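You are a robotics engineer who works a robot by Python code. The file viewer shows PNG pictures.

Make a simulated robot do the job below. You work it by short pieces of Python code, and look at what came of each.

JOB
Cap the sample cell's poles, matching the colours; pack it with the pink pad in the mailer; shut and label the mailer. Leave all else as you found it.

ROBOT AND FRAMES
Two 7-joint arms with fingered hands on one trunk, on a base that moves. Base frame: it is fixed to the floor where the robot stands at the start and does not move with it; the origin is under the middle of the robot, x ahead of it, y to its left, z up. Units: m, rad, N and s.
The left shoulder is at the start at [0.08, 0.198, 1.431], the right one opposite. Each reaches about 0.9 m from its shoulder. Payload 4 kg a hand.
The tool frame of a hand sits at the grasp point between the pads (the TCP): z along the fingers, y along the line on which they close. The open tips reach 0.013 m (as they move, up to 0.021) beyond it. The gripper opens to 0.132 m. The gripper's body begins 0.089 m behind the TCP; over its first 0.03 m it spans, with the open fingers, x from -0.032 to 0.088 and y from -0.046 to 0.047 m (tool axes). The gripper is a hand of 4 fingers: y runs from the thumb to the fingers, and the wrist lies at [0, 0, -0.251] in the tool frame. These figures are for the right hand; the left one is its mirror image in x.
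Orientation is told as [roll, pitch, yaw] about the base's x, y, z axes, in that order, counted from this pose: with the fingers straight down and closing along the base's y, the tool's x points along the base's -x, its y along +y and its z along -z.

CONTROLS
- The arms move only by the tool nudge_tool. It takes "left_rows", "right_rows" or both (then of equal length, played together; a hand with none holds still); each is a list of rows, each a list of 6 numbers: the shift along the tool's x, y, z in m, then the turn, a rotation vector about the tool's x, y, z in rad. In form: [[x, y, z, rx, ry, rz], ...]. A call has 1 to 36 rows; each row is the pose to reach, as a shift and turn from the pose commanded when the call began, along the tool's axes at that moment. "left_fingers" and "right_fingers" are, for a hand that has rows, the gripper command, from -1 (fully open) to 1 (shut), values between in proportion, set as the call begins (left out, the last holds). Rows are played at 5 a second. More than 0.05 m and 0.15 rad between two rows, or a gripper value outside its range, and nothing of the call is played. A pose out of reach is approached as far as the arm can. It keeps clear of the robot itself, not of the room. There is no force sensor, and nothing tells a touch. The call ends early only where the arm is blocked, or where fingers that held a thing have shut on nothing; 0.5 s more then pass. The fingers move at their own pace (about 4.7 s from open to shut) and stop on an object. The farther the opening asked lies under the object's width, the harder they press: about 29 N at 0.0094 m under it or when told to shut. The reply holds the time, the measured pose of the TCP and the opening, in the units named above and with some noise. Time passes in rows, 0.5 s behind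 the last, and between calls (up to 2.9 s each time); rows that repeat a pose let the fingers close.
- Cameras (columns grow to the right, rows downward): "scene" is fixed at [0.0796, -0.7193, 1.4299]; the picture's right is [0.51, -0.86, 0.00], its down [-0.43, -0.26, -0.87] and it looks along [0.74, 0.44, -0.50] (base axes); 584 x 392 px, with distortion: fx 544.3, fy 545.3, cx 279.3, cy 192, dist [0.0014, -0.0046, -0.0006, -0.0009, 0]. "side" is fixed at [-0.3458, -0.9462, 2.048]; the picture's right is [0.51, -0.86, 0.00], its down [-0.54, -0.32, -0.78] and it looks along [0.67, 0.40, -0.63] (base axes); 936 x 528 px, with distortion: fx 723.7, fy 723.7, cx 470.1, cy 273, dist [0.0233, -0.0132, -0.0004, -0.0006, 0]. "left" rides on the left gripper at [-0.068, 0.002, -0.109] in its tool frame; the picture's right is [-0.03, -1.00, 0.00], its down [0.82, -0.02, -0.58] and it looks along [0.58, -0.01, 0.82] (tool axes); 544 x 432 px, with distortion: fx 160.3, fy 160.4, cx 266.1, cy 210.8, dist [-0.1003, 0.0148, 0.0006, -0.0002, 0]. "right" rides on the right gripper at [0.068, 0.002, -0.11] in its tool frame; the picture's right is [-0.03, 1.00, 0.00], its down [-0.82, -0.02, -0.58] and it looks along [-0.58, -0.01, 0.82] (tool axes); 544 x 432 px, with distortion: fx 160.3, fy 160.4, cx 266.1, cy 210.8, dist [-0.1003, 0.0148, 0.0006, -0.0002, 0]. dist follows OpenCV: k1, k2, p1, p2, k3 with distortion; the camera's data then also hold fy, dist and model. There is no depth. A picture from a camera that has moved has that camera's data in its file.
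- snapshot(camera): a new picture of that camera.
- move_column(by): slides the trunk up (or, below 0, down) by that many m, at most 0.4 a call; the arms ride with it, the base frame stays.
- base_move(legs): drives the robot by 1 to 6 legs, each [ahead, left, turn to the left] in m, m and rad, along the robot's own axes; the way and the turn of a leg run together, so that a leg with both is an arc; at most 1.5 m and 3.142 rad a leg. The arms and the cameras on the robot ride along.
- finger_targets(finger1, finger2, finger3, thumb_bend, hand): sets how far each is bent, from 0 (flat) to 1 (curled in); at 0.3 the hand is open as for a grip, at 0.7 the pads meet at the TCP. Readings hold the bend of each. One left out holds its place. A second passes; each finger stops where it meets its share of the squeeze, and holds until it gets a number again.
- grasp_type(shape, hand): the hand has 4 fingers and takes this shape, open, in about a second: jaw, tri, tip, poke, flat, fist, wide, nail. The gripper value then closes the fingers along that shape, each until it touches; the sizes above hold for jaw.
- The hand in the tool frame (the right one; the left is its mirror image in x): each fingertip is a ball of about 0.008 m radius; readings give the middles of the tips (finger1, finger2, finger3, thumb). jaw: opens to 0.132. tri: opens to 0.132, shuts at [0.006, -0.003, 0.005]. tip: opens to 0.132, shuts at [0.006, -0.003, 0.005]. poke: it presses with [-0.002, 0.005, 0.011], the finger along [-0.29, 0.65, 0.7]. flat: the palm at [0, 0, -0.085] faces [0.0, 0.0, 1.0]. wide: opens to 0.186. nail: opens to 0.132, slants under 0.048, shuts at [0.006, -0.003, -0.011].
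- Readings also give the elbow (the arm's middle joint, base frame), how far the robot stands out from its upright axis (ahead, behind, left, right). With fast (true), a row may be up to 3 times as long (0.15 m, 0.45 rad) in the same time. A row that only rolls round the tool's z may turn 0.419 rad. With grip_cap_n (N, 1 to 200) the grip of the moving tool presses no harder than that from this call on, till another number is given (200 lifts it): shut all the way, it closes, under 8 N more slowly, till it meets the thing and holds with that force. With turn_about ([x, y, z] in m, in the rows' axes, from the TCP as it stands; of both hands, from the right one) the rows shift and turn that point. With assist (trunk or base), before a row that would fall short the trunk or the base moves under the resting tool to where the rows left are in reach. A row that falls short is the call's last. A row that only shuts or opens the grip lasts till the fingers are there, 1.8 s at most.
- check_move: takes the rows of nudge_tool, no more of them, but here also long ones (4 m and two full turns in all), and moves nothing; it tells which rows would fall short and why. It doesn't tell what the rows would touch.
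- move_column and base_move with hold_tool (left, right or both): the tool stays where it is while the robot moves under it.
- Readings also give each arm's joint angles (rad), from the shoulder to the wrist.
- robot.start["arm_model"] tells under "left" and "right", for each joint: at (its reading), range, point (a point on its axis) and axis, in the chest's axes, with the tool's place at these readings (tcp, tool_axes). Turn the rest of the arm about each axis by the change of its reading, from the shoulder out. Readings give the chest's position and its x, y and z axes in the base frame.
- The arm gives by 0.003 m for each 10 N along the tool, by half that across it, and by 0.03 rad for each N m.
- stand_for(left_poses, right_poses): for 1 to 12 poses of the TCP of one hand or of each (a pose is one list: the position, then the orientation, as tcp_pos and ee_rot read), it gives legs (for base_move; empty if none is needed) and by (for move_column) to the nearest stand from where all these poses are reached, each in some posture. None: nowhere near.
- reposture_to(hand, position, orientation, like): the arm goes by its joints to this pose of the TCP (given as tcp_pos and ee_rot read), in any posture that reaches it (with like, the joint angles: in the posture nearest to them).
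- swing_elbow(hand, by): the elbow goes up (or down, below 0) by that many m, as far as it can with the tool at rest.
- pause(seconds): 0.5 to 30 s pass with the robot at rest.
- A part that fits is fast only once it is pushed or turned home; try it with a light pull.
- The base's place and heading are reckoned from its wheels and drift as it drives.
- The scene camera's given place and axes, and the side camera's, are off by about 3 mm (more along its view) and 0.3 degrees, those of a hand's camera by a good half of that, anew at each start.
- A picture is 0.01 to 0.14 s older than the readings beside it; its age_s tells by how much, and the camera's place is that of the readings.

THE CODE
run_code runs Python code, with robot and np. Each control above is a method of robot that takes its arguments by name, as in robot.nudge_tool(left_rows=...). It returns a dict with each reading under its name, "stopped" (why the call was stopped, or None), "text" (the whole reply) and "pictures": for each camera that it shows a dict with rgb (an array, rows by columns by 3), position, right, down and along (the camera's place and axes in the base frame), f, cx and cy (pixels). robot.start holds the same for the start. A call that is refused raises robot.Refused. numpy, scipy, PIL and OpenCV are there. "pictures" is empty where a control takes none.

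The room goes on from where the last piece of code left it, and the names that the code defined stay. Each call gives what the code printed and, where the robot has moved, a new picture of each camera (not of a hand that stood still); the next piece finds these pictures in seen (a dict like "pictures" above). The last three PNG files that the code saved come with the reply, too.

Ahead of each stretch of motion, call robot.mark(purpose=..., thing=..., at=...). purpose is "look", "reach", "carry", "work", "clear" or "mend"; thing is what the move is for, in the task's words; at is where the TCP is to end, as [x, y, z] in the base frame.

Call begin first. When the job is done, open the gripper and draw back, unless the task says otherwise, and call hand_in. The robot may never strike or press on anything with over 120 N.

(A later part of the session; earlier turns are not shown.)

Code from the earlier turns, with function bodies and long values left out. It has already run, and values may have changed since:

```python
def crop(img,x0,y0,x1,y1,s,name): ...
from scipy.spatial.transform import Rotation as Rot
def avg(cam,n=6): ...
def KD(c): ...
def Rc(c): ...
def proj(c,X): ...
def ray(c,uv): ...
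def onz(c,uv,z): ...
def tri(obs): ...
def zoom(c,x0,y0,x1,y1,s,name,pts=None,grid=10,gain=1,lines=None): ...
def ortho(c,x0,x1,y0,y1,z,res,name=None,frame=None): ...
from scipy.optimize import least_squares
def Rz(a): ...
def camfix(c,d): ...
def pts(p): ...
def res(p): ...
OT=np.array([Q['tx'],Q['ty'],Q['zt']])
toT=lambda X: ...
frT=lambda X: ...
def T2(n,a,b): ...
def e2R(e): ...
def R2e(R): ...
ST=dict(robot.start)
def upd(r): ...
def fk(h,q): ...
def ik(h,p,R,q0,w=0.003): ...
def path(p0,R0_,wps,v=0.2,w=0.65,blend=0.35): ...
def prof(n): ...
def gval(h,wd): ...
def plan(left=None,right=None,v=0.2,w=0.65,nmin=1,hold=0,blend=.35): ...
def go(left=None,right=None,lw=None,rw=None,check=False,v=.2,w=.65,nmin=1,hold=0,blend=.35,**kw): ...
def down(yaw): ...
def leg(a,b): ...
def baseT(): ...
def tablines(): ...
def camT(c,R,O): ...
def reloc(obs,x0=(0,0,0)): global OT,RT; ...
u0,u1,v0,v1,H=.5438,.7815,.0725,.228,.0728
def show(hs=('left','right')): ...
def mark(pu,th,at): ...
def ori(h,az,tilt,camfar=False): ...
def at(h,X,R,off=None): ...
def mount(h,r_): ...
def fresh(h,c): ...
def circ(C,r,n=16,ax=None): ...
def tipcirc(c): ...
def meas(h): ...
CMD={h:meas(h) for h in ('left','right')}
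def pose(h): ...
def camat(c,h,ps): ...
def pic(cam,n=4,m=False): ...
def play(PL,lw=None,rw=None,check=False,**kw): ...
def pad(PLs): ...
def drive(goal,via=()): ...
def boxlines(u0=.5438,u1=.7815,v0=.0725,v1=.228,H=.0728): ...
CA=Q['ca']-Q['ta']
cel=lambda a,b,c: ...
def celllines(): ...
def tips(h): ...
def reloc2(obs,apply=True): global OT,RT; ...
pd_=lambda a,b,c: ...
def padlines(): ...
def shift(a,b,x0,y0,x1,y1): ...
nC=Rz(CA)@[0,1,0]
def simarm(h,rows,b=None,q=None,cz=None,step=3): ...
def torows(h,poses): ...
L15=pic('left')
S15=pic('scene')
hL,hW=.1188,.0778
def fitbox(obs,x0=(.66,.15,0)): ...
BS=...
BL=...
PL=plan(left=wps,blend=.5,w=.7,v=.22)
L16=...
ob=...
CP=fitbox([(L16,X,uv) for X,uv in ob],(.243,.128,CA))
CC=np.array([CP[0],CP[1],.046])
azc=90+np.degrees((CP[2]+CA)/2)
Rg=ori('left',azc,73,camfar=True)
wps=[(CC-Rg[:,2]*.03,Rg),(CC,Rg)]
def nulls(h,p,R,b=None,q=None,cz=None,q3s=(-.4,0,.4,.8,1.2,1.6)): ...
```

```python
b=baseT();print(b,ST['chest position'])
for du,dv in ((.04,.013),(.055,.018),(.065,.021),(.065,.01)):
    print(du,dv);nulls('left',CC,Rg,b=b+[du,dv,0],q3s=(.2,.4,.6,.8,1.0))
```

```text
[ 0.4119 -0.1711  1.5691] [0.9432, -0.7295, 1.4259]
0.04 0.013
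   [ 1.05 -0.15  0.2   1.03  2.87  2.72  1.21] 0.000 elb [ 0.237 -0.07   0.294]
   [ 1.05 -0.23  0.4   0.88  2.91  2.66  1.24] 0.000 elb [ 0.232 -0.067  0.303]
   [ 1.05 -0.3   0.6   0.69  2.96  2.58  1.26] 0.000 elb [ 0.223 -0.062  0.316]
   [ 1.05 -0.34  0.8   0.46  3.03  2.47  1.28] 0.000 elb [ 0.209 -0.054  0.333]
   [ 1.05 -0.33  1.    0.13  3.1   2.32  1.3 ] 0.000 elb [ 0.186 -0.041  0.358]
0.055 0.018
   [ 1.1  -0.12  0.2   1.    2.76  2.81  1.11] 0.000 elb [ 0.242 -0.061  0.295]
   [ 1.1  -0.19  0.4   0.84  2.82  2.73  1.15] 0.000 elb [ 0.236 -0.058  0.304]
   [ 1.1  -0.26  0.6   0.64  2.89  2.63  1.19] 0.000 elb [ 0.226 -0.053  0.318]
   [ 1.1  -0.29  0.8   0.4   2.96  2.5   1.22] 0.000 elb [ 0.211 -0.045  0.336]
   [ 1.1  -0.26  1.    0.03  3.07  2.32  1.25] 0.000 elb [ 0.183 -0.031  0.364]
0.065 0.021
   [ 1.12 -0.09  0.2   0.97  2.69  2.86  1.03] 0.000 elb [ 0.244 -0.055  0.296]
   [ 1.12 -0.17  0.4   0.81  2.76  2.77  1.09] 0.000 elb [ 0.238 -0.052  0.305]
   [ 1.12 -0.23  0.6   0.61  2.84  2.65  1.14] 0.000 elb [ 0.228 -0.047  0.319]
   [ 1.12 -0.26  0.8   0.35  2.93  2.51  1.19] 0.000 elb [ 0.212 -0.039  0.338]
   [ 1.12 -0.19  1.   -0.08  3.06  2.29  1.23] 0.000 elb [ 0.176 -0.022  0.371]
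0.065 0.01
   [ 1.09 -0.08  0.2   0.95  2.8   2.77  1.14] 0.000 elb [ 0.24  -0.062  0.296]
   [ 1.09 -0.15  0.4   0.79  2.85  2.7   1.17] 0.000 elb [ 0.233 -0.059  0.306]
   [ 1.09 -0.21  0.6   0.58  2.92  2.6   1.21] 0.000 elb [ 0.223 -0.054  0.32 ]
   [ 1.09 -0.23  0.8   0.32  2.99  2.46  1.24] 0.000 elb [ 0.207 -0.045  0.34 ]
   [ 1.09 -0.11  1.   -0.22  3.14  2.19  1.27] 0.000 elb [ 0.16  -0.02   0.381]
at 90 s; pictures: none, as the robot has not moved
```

```python
def drive(goal,via=()):
    b=baseT();wp=[b]+list(via)+[goal];legs=[leg(wp[i],wp[i+1]) for i in range(len(wp)-1)]
    r=upd(robot.base_move(legs=legs));b2=baseT();print('t',r['time'],r['stopped'],r.get('cut short'),b2)
    Rd=Rz(b2[2]-b[2])
    for h in CMD:
        p,R=CMD[h];pred=Rd@(p-[b[0],b[1],0])+[b2[0],b2[1],0];m=meas(h);m2=toT(ST[h+'_tcp_pos'])
        print(h,((m[0]-pred)*1e3).round(1),((m2-pred)*1e3).round(1),np.degrees(Rot.from_matrix(m[1]@(Rd@R).T).as_rotvec()).round(2))
        CMD[h]=(pred,Rd@R)
    show();return r
mark('reach','sample cell',CC+[0,0,.033])
r=drive(b+[.066,.026,0])
L17=pic('left');S17=pic('scene')
zoom(L17,100,90,440,330,4,'a.png',grid=20,gain=1.3,lines=celllines())
```

```text
t 91.3 None None [ 0.4764 -0.1464  1.5671]
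left [3.  2.6 0.3] [ 3.3  4.5 -0.6] [-0.11  0.13  0.13]
right [4.4 3.6 0.1] [ 3.9  3.5 -0.2] [-0.14 -0.12  0.25]
left [0.2449 0.1331 0.0786] z [ 0.906  0.29  -0.309] y [-0.305  0.952  0.   ] pinch [0.2548 0.1363 0.0942] w 0.1858 q [1.117, -0.356, 0.73, 0.726, 2.676, 2.876, 1.035]
right [0.9049 0.0638 0.16  ] z [-0.086  0.015 -0.996] y [-0.176 -0.984  0.   ] pinch [0.9222 0.0608 0.1535] w 0.0392 q [1.108, -0.651, 0.944, 1.628, 2.101, 2.635, -2.004]
at 91 s; pictures: scene, right, left, side, a.png
```

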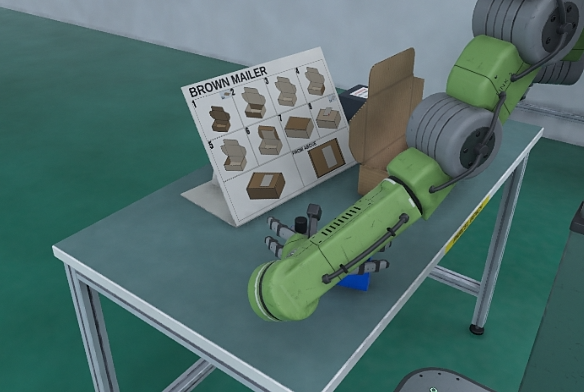

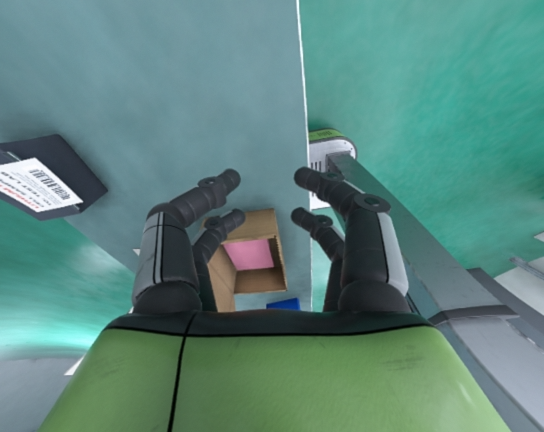

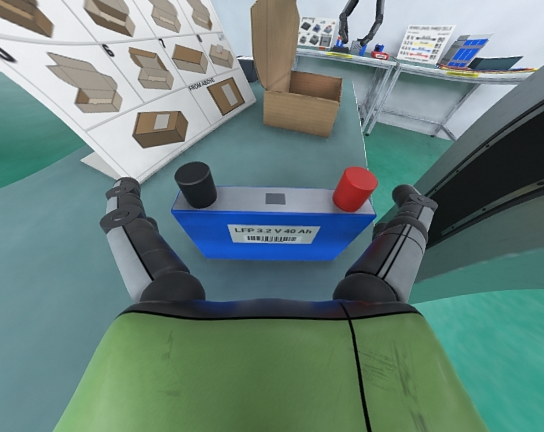

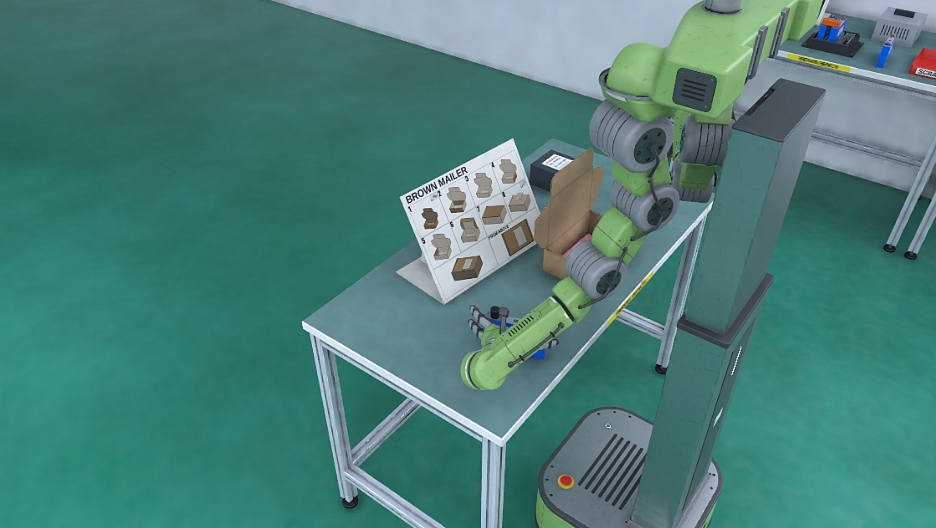

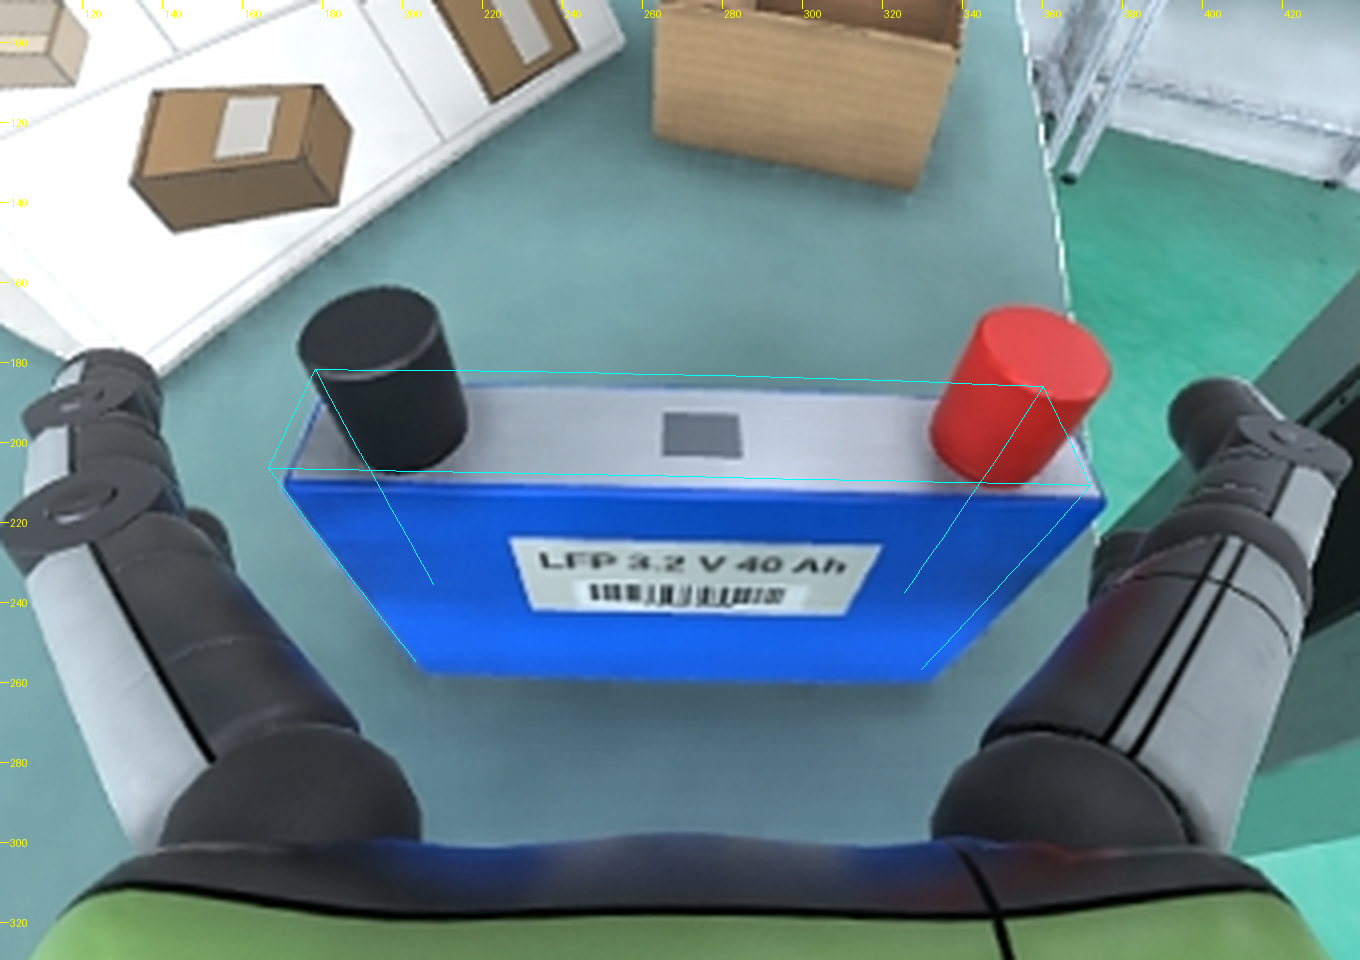

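```python
ob=[((-.0735,-.0125,.09),(170.2,210)),((.0735,-.0125,.09),(375.7,214.7)),((-.0735,-.0125,0),(205.7,257.7)),((.0735,-.0125,0),(332.3,260))]
CP=fitbox([(L17,X,uv) for X,uv in ob],(.243,.128,CA))
CC=np.array([CP[0],CP[1],.046]);azc=90+np.degrees(CP[2]);Rg=ori('left',azc,73,camfar=True);print(CC,azc)
wps=[(CC,Rg)]
if go(left=wps,v=.06,check=True):
    mark('reach','sample cell',CC)
    r=go(left=wps,v=.06,lw=.158)
    L18=pic('left');S18=pic('scene')
    zoom(L18,100,120,440,330,4,'a.png',grid=20,gain=1.6)
    print((tips('left')-CC*[1,1,0])@Rz(CP[2]),ST['left_bend'])
```

```text
box [0.2403 0.1259] -72.29 [[-1.3, -0.2], [1.5, -0.3], [-0.4, -0.6], [0.4, -0.7]]
[0.2403 0.1259 0.046 ] 17.711597104365126
5 every row is in reach
t 92.7 rows 5 stopped None {}
  err mm [-0.4  2.1  1.4] [-0.8  3.6 -0.2] deg [0.2 0.  0.3] tips [[-0.0174, 0.0849, -0.0015], [0.0184, 0.0853, -0.0013], [0.0183, -0.085, -0.0008], [-0.0185, -0.0874, -0.0032]]
left [0.2403 0.1259 0.046 ] z [ 0.911  0.291 -0.292] y [-0.304  0.953  0.   ] pinch [0.2499 0.1289 0.0618] w 0.1556 q [1.15, -0.195, 0.531, 0.665, 2.749, 2.74, 1.058]
[[-0.0849  0.0037  0.0631]
 [-0.0853 -0.0066  0.0288]
 [ 0.085  -0.0061  0.0287]
 [ 0.0874  0.0023  0.0646]] [0.2, 0.2, 0.2, 0.12]
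at 93 s; pictures: scene, right, left, side, a.png
```

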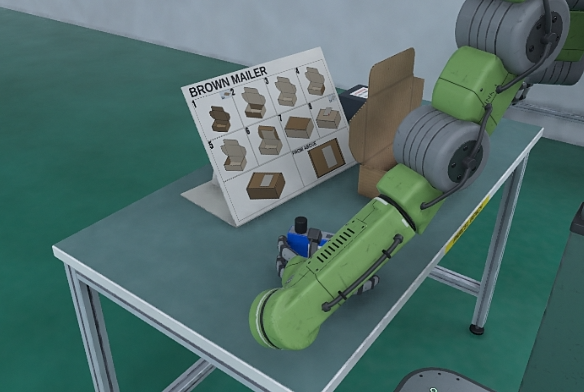

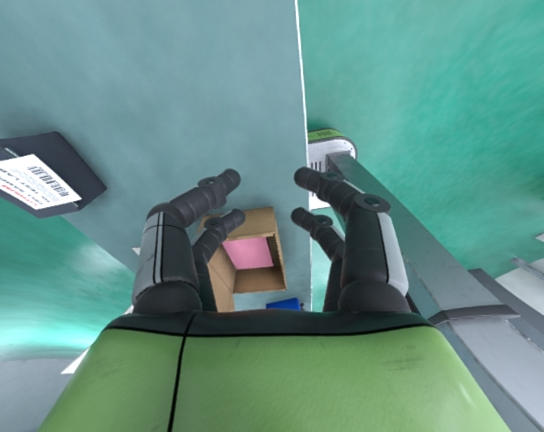

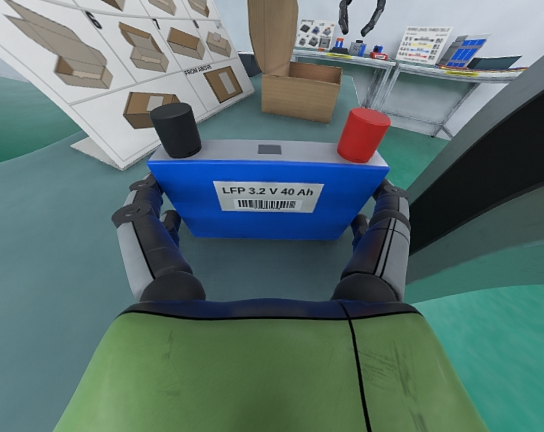

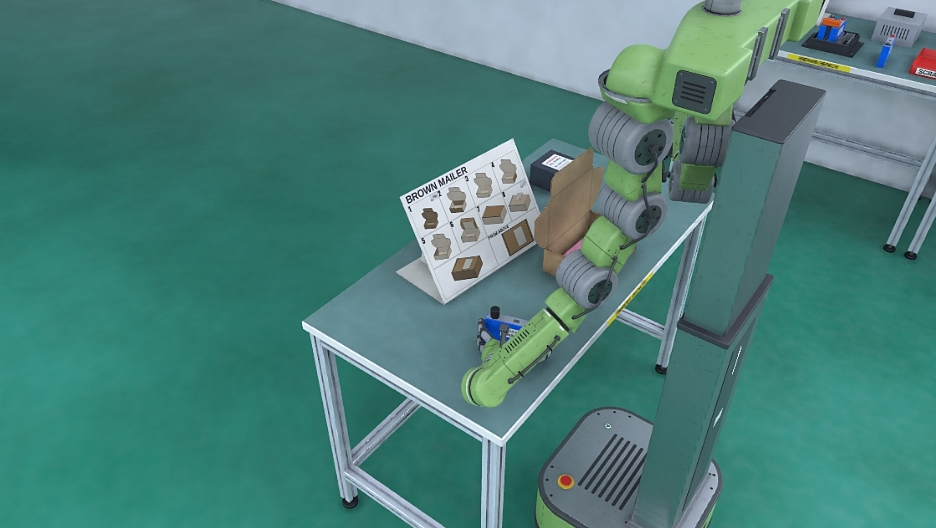

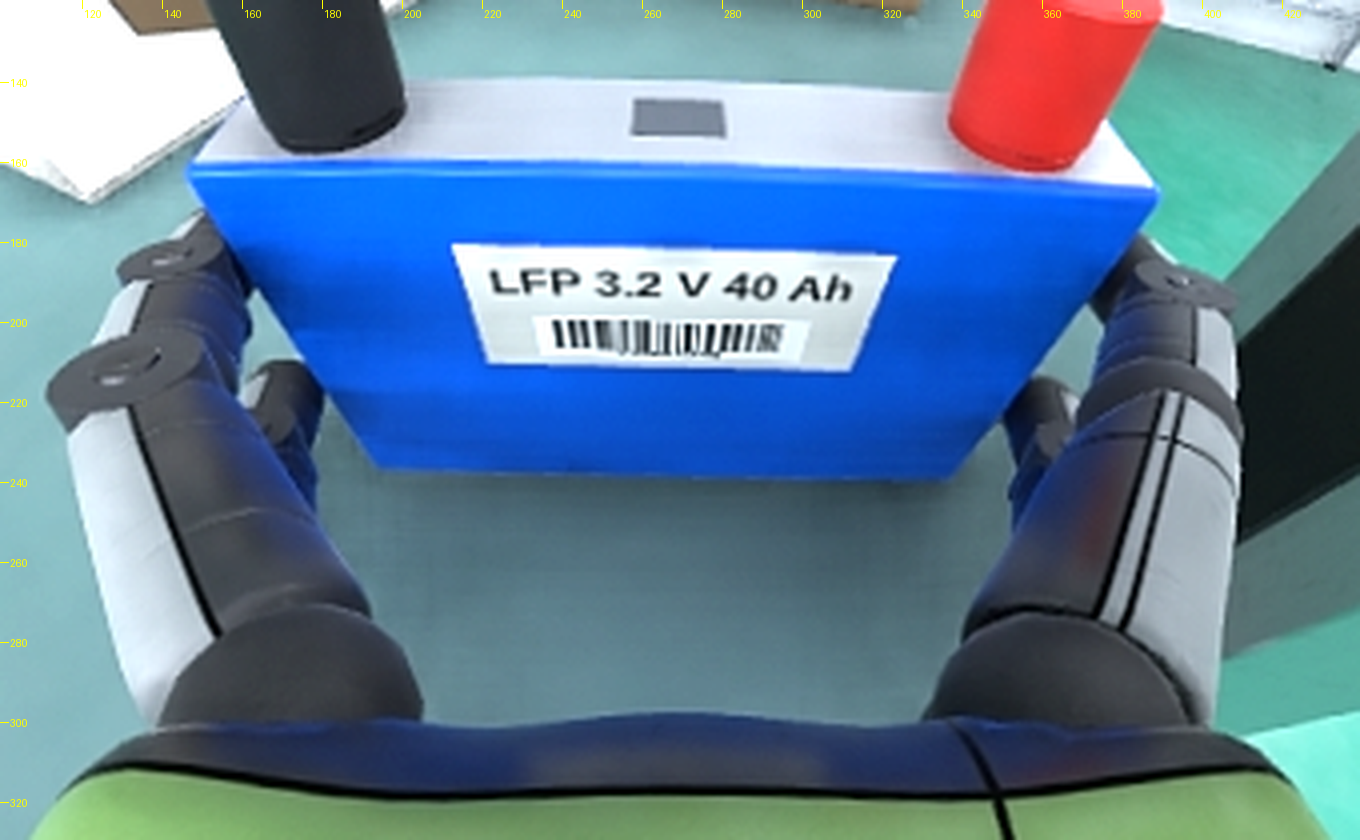

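```python
mark('reach','sample cell',CC)
r=go(left=[(CC+nC*.001,Rg)],lw=0.10,grip_cap_n=200,nmin=3)
print(ST['chest position'],ST['left_bend'])
L19=pic('left')
zoom(L19,100,120,440,330,4,'a.png',grid=20,gain=1.6)
print((tips('left')-CC*[1,1,0])@Rz(CP[2]))
azb=90+np.degrees(BS[2]);Rb_=ori('left',azb,17)
wps=[(CC+[-.01,.008,.04],ori('left',azc,68,camfar=True)),([.25,.17,.12],ori('left',180,-35)),([.36,.165,.13],ori('left',125,5)),([.47,.14,.135],Rb_),([.655,.145,.125],Rb_)]
PL=plan(left=wps,blend=.5,w=.5,v=.13)
simarm('left',PL['left'])
print(len(PL['left']))
if len(PL['left'])<=36: play(PL,check=True)
```

```text
t 94.0 rows 3 stopped None {}
  err mm [-2.2  1.8  0.1] [-1.9  2.1  0.1] deg [0.1 0.2 0.2] tips [[-0.0185, 0.0794, -0.0007], [0.0185, 0.0789, 0.0004], [0.0183, -0.0784, 0.0021], [-0.0184, -0.0797, 0.0012]]
left [0.2413 0.1262 0.046 ] z [ 0.911  0.291 -0.292] y [-0.304  0.953  0.   ] pinch [0.2508 0.1293 0.0618] w 0.1467 q [1.15, -0.199, 0.534, 0.668, 2.745, 2.74, 1.059]
[1.0125, -0.7103, 1.4259] [0.26, 0.26, 0.25, 0.16]
[[-0.0794  0.0057  0.0639]
 [-0.0789 -0.004   0.0282]
 [ 0.0784 -0.0023  0.0279]
 [ 0.0797  0.0075  0.0632]]
0 [0.239 0.128 0.055] err 0.000 [ 1.15 -0.24  0.6   0.68  2.71  2.79  1.05] elb [ 0.23 -0.05  0.32] wr [0.01 0.06 0.13]
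3 [0.235 0.142 0.094] err 0.000 [ 1.03 -0.48  0.87  0.9   2.66  2.8   1.18] elb [ 0.27 -0.06  0.34] wr [0.02 0.09 0.22]
6 [0.244 0.158 0.109] err 0.000 [ 0.81 -0.58  0.9   1.19  2.66  2.68  1.41] elb [ 0.29 -0.07  0.34] wr [0.07 0.14 0.28]
9 [0.261 0.167 0.119] err 0.000 [ 0.59 -0.66  0.93  1.38  2.61  2.57  1.54] elb [ 0.3  -0.09  0.34] wr [0.12 0.17 0.33]
12 [0.286 0.168 0.123] err 0.000 [ 0.35 -0.73  0.93  1.53  2.57  2.44  1.61] elb [ 0.3  -0.11  0.34] wr [0.19 0.18 0.36]
15 [0.314 0.167 0.126] err 0.000 [ 0.08 -0.78  0.91  1.65  2.51  2.31  1.69] elb [ 0.29 -0.13  0.34] wr [0.26 0.18 0.37]
18 [0.344 0.165 0.128] err 0.000 [-0.21 -0.81  0.89  1.72  2.41  2.21  1.76] elb [ 0.27 -0.14  0.35] wr [0.33 0.16 0.38]
21 [0.38  0.16  0.131] err 0.000 [-0.49 -0.83  0.88  1.75  2.33  2.13  1.81] elb [ 0.25 -0.14  0.35] wr [0.39 0.13 0.38]
24 [0.425 0.15  0.133] err 0.000 [-0.74 -0.83  0.86  1.77  2.3   2.04  1.82] elb [ 0.23 -0.13  0.35] wr [0.43 0.1  0.38]
27 [0.481 0.144 0.133] err 0.000 [-0.95 -0.75  0.85  1.7   2.26  2.01  1.84] elb [ 0.23 -0.1   0.34] wr [0.48 0.08 0.38]
30 [0.549 0.142 0.131] err 0.000 [-1.1  -0.57  0.84  1.53  2.21  2.03  1.88] elb [ 0.27 -0.07  0.33] wr [0.55 0.07 0.37]
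33 [0.627 0.144 0.127] err 0.000 [-1.19 -0.3   0.79  1.31  2.19  2.04  1.97] elb [ 0.34 -0.04  0.33] wr [0.62 0.07 0.37]
35 [0.655 0.145 0.125] err 0.000 [-1.21 -0.19  0.75  1.22  2.19  2.03  2.01] elb [ 0.36 -0.04  0.34] wr [0.65 0.07 0.37]
36
36 every row is in reach
at 94 s; pictures: scene, left, side, a.png
```

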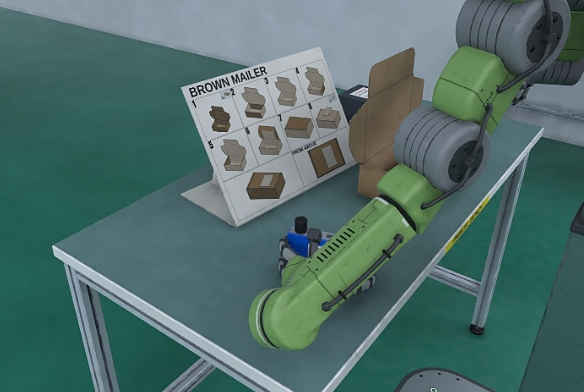

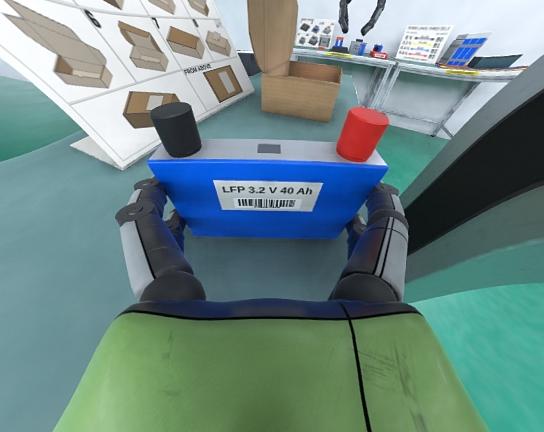

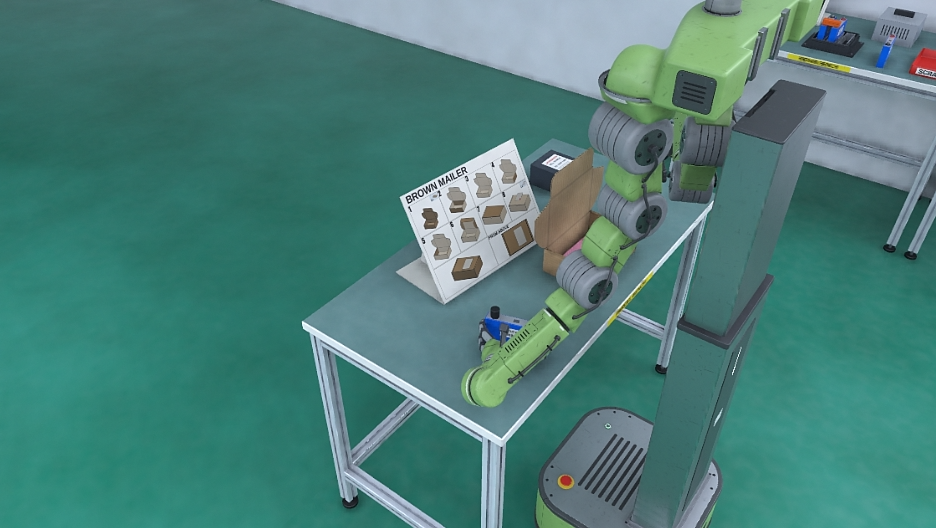

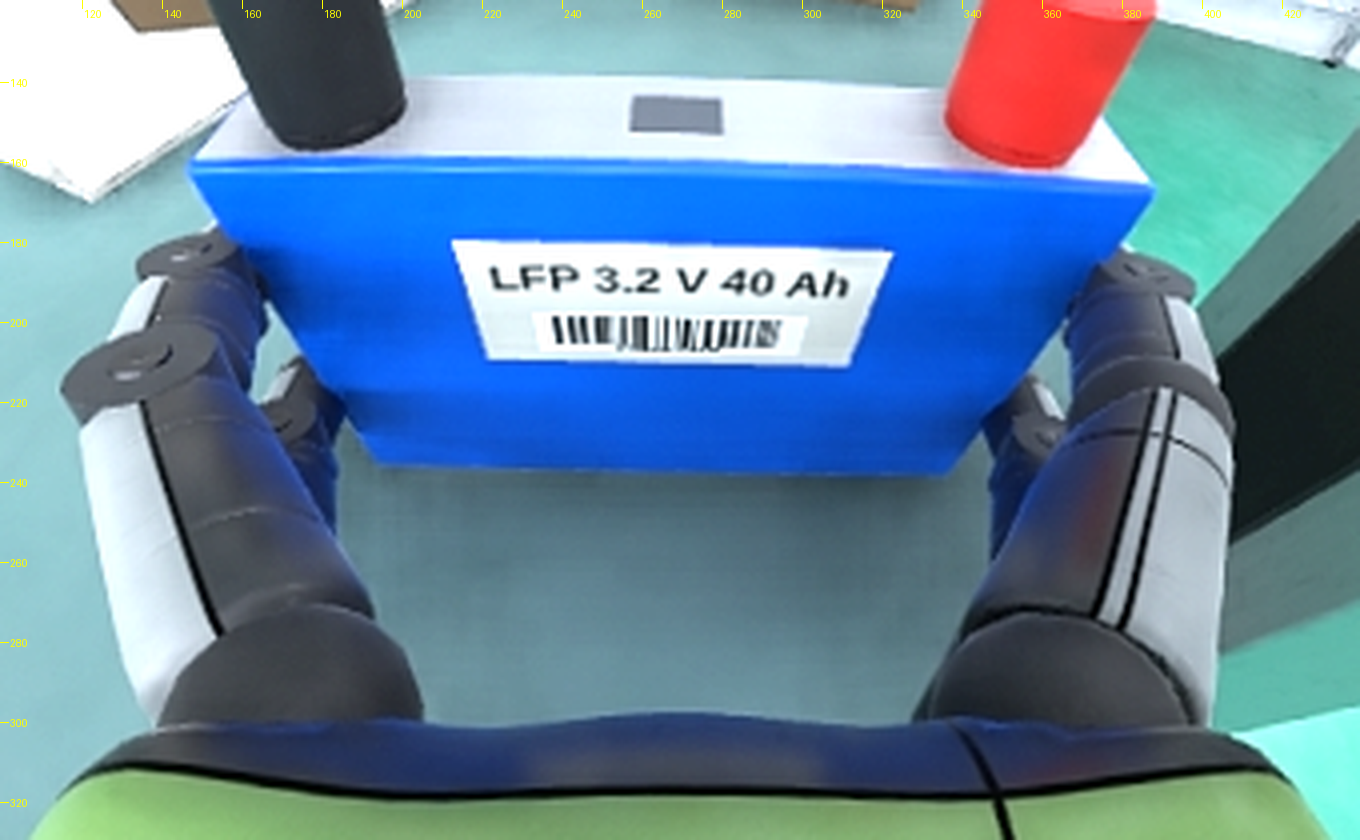

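```python
wps1=[(CC+[-.002,.004,.02],ori('left',azc,71,camfar=True)),([.27,.17,.075],ori('left',170,-22))]
if go(left=wps1,blend=.5,w=.45,v=.06,check=True):
    mark('carry','sample cell',wps1[-1][0])
    r=go(left=wps1,blend=.5,w=.45,v=.06)
    L20=pic('left')
    zoom(L20,100,120,440,330,4,'a.png',grid=20,gain=1.6)
```

```text
15 every row is in reach
t 97.4 rows 15 stopped None {}
  err mm [-0.9  2.3  0.2] [-1.3  4.5 -0.2] deg [-0.1 -0.5  0.3] tips [[-0.0185, 0.0794, -0.0007], [0.0185, 0.0789, 0.0004], [0.0183, -0.0784, 0.0021], [-0.0184, -0.0797, 0.0012]]
left [0.27  0.17  0.075] z [ 0.369 -0.065 -0.927] y [ 0.174  0.985 -0.   ] pinch [0.2883 0.1668 0.0771] w 0.1461 q [0.391, -0.579, 0.723, 1.487, 2.632, 2.314, 1.782]
at 97 s; pictures: scene, left, side, a.png
```

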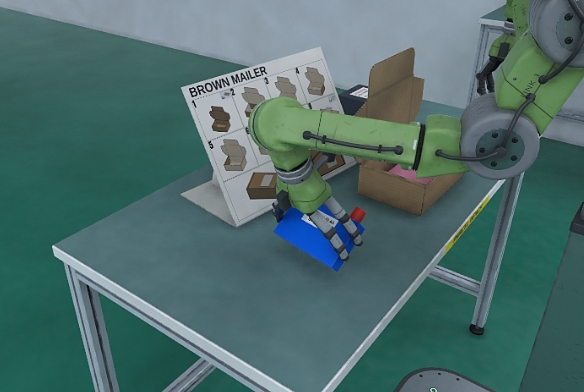

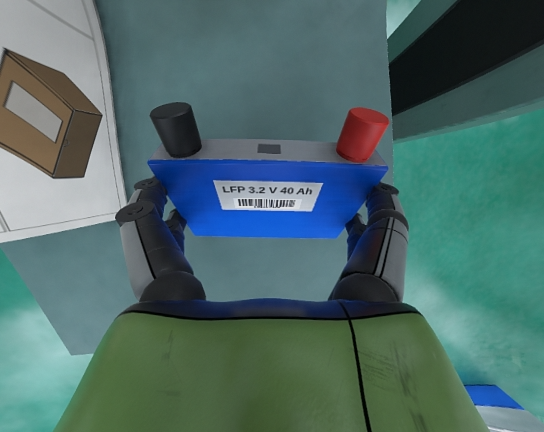

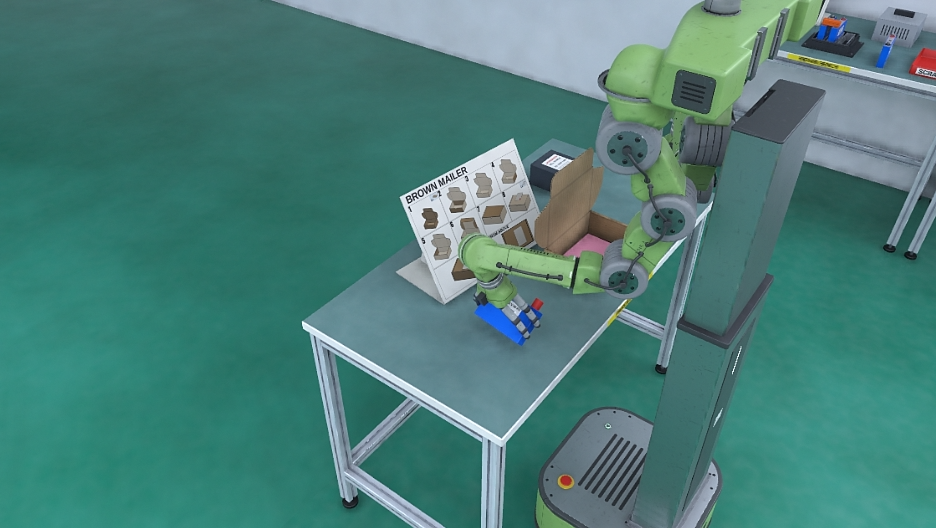

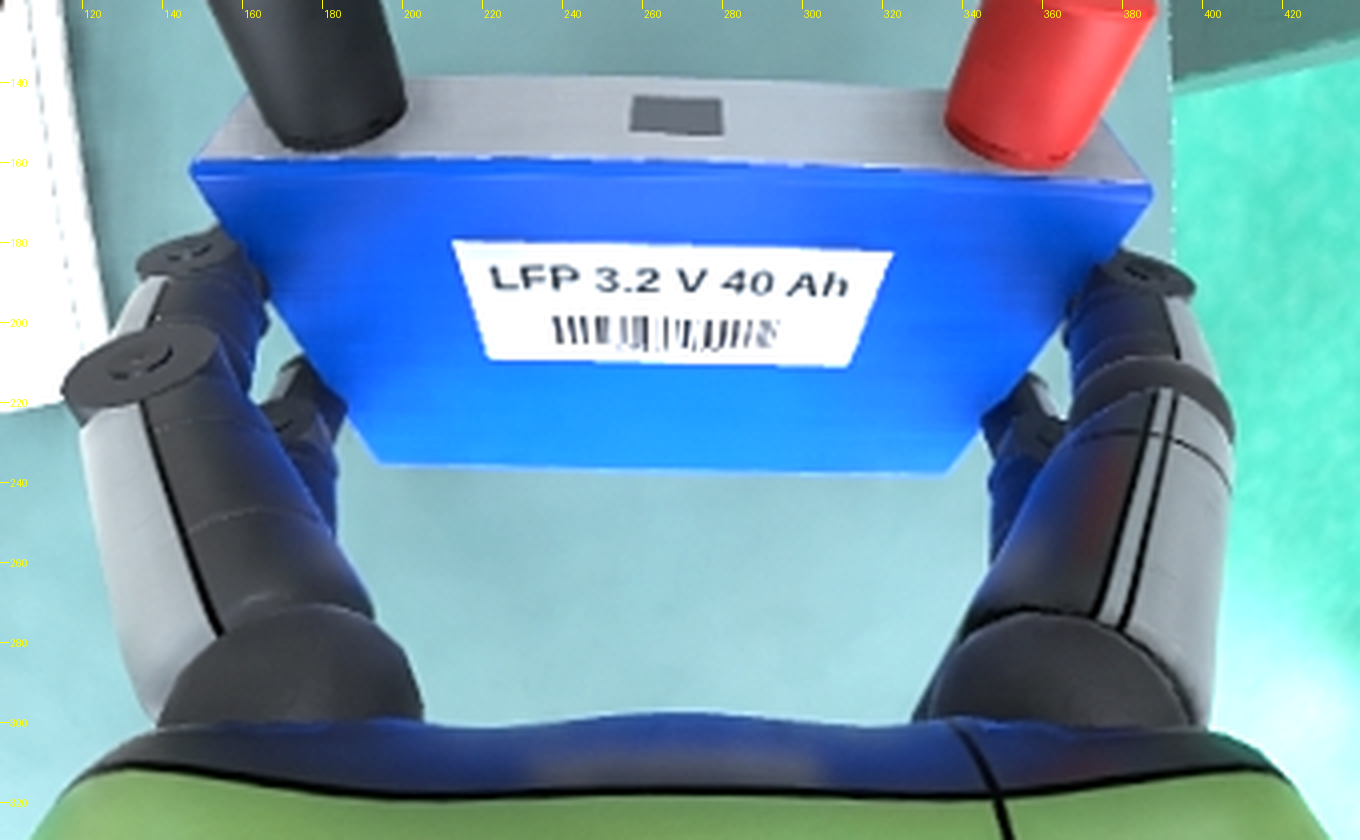

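```python
BX=BS.copy()
def bx(a,b,c): return np.array([BX[0],BX[1],0])+Rz(BX[2])@np.array([a,b,c])
def boxlines():
    c=[(-hL,-hW),(hL,-hW),(hL,hW),(-hL,hW)];L=[]
    for i in range(4):
        a,b=c[i],c[(i+1)%4];L+=[(bx(*a,H),bx(*b,H)),(bx(*a,0),bx(*a,H))]
    return L
wps=[([.37,.17,.115],ori('left',120,5)),([.47,.15,.125],Rb_),(bx(0,.005,.115),Rb_)]
if go(left=wps,blend=.5,w=.55,v=.14,check=True):
    mark('carry','sample cell',wps[-1][0])
    r=go(left=wps,blend=.5,w=.55,v=.14)
    L21=pic('left');S21=pic('scene');R21=pic('right')
    zoom(L21,90,50,450,300,3.6,'a.png',grid=20,gain=1.4,lines=boxlines())
    zoom(R21,170,190,320,320,6,'b.png',gain=1.2,lines=boxlines())
```

```text
24 every row is in reach
t 103.4 rows 24 stopped None {}
  err mm [ 0.6  2.4 -0.4] [ 0.3  3.  -0.6] deg [-0.1 -0.1  0.2] tips [[-0.0185, 0.0794, -0.0007], [0.0185, 0.0789, 0.0004], [0.0183, -0.0784, 0.0021], [-0.0184, -0.0797, 0.0012]]
left [0.6564 0.1566 0.115 ] z [ 0.017  0.292 -0.956] y [ 0.998 -0.058 -0.   ] pinch [0.6555 0.1409 0.105 ] w 0.1461 q [-1.189, -0.136, 0.663, 1.232, 2.22, 1.988, 2.012]
at 103 s; pictures: scene, left, side, a.png, b.png
```

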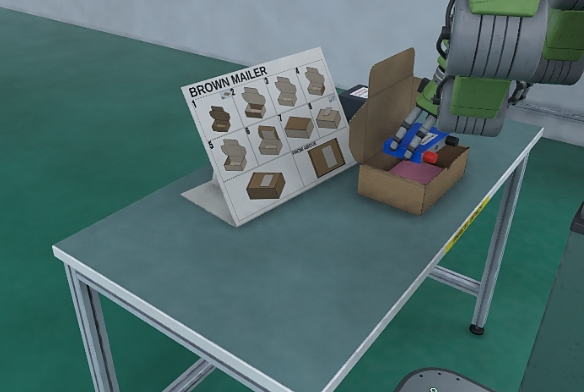

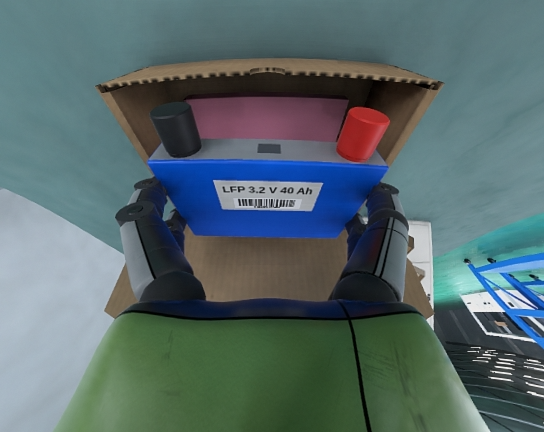

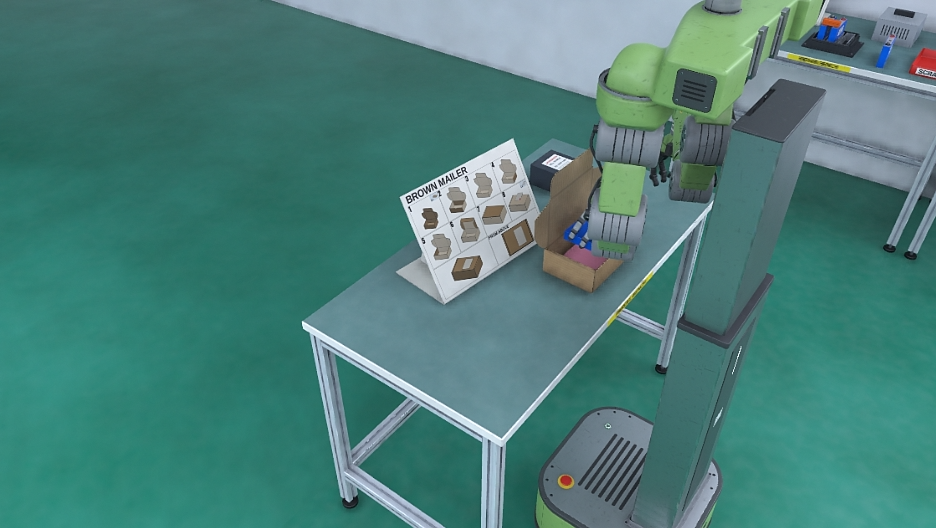

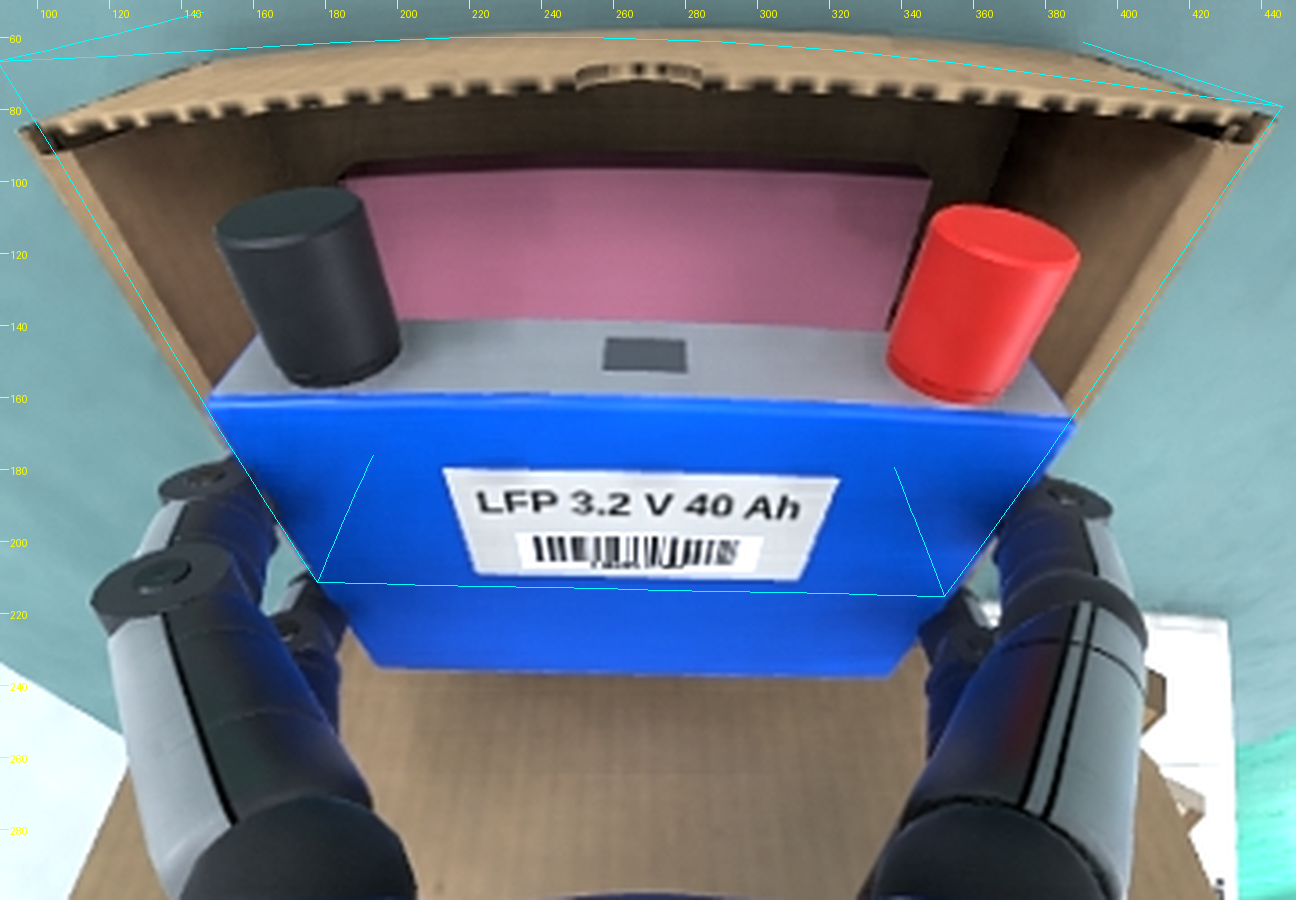

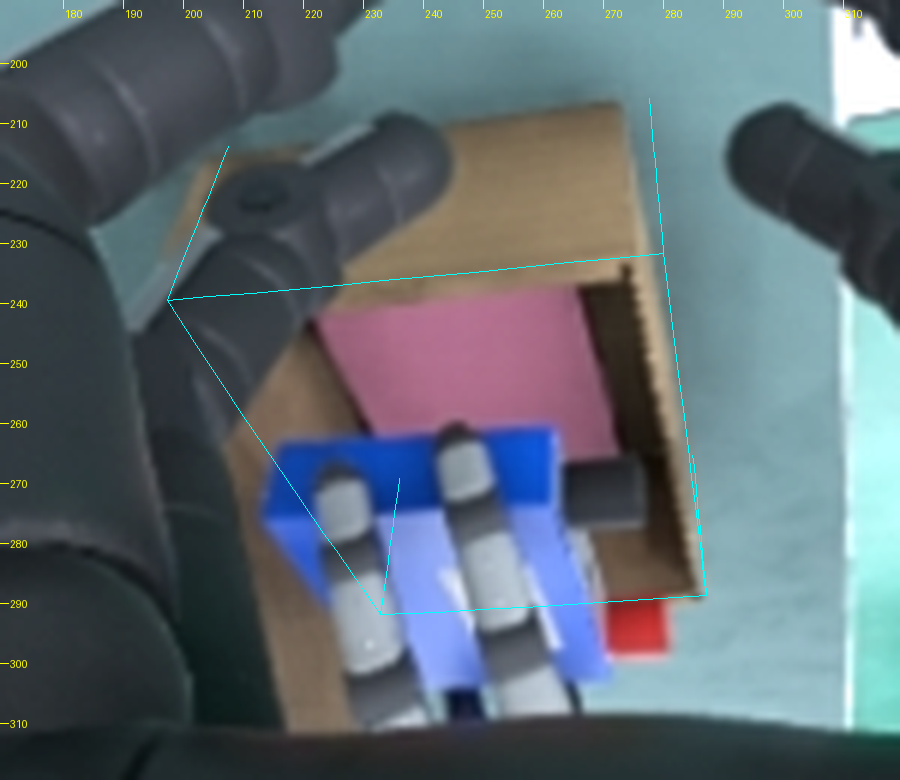

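```python
BL=fitbox([(L21,(hL,-hW,H),(94.7,85.5)),(L21,(-hL,-hW,H),(444.6,82.3)),(L21,(hL,-hW,0),(149,66)),(L21,(-hL,-hW,0),(392,65))])
print([onz(L21,uv,.018) for uv in [(184,99),(348,99)]])
BX=BL.copy();Rb_=ori('left',90+np.degrees(BX[2]),15.5)
wps=[(bx(0,.016,.095),Rb_),(bx(0,.018,.045),Rb_)]
rows=plan(left=wps,v=.07)['left'][:-1]+[(bx(0,.018,z),Rb_) for z in (.043,.038,.0345,.0322)]
if play({'left':rows},check=True):
    mark('carry','sample cell',rows[-1][0])
    r=play({'left':rows})
    L22=pic('left');S22=pic('scene');R22=pic('right')
    zoom(L22,40,70,500,310,2.8,'a.png',grid=20,gain=1.4)
    zoom(R22,170,190,320,320,6,'b.png',gain=1.2)
```

```text
box [0.6548 0.1569] -1.44 [[3.7, -1.6], [-1.9, -0.8], [0.7, -1.4], [-3.1, -2.0]]
[array([0.7398, 0.1065, 0.018 ]), array([0.5732, 0.1117, 0.018 ])]
11 every row is in reach
t 105.8 rows 11 stopped None {}
  err mm [0.4 3.7 4.7] [2.6 3.8 5. ] deg [0.7 0.1 0.2] tips [[-0.0185, 0.0794, -0.0007], [0.0185, 0.0789, 0.0004], [0.0182, -0.0791, 0.0001], [-0.0184, -0.0797, 0.0012]]
left [0.6552 0.1749 0.0322] z [ 0.007  0.267 -0.964] y [ 1.    -0.025  0.   ] pinch [0.6548 0.1589 0.0226] w 0.1462 q [-1.14, 0.01, 0.445, 1.08, 2.372, 1.691, 2.194]
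at 106 s; pictures: scene, left, side, a.png, b.png
```

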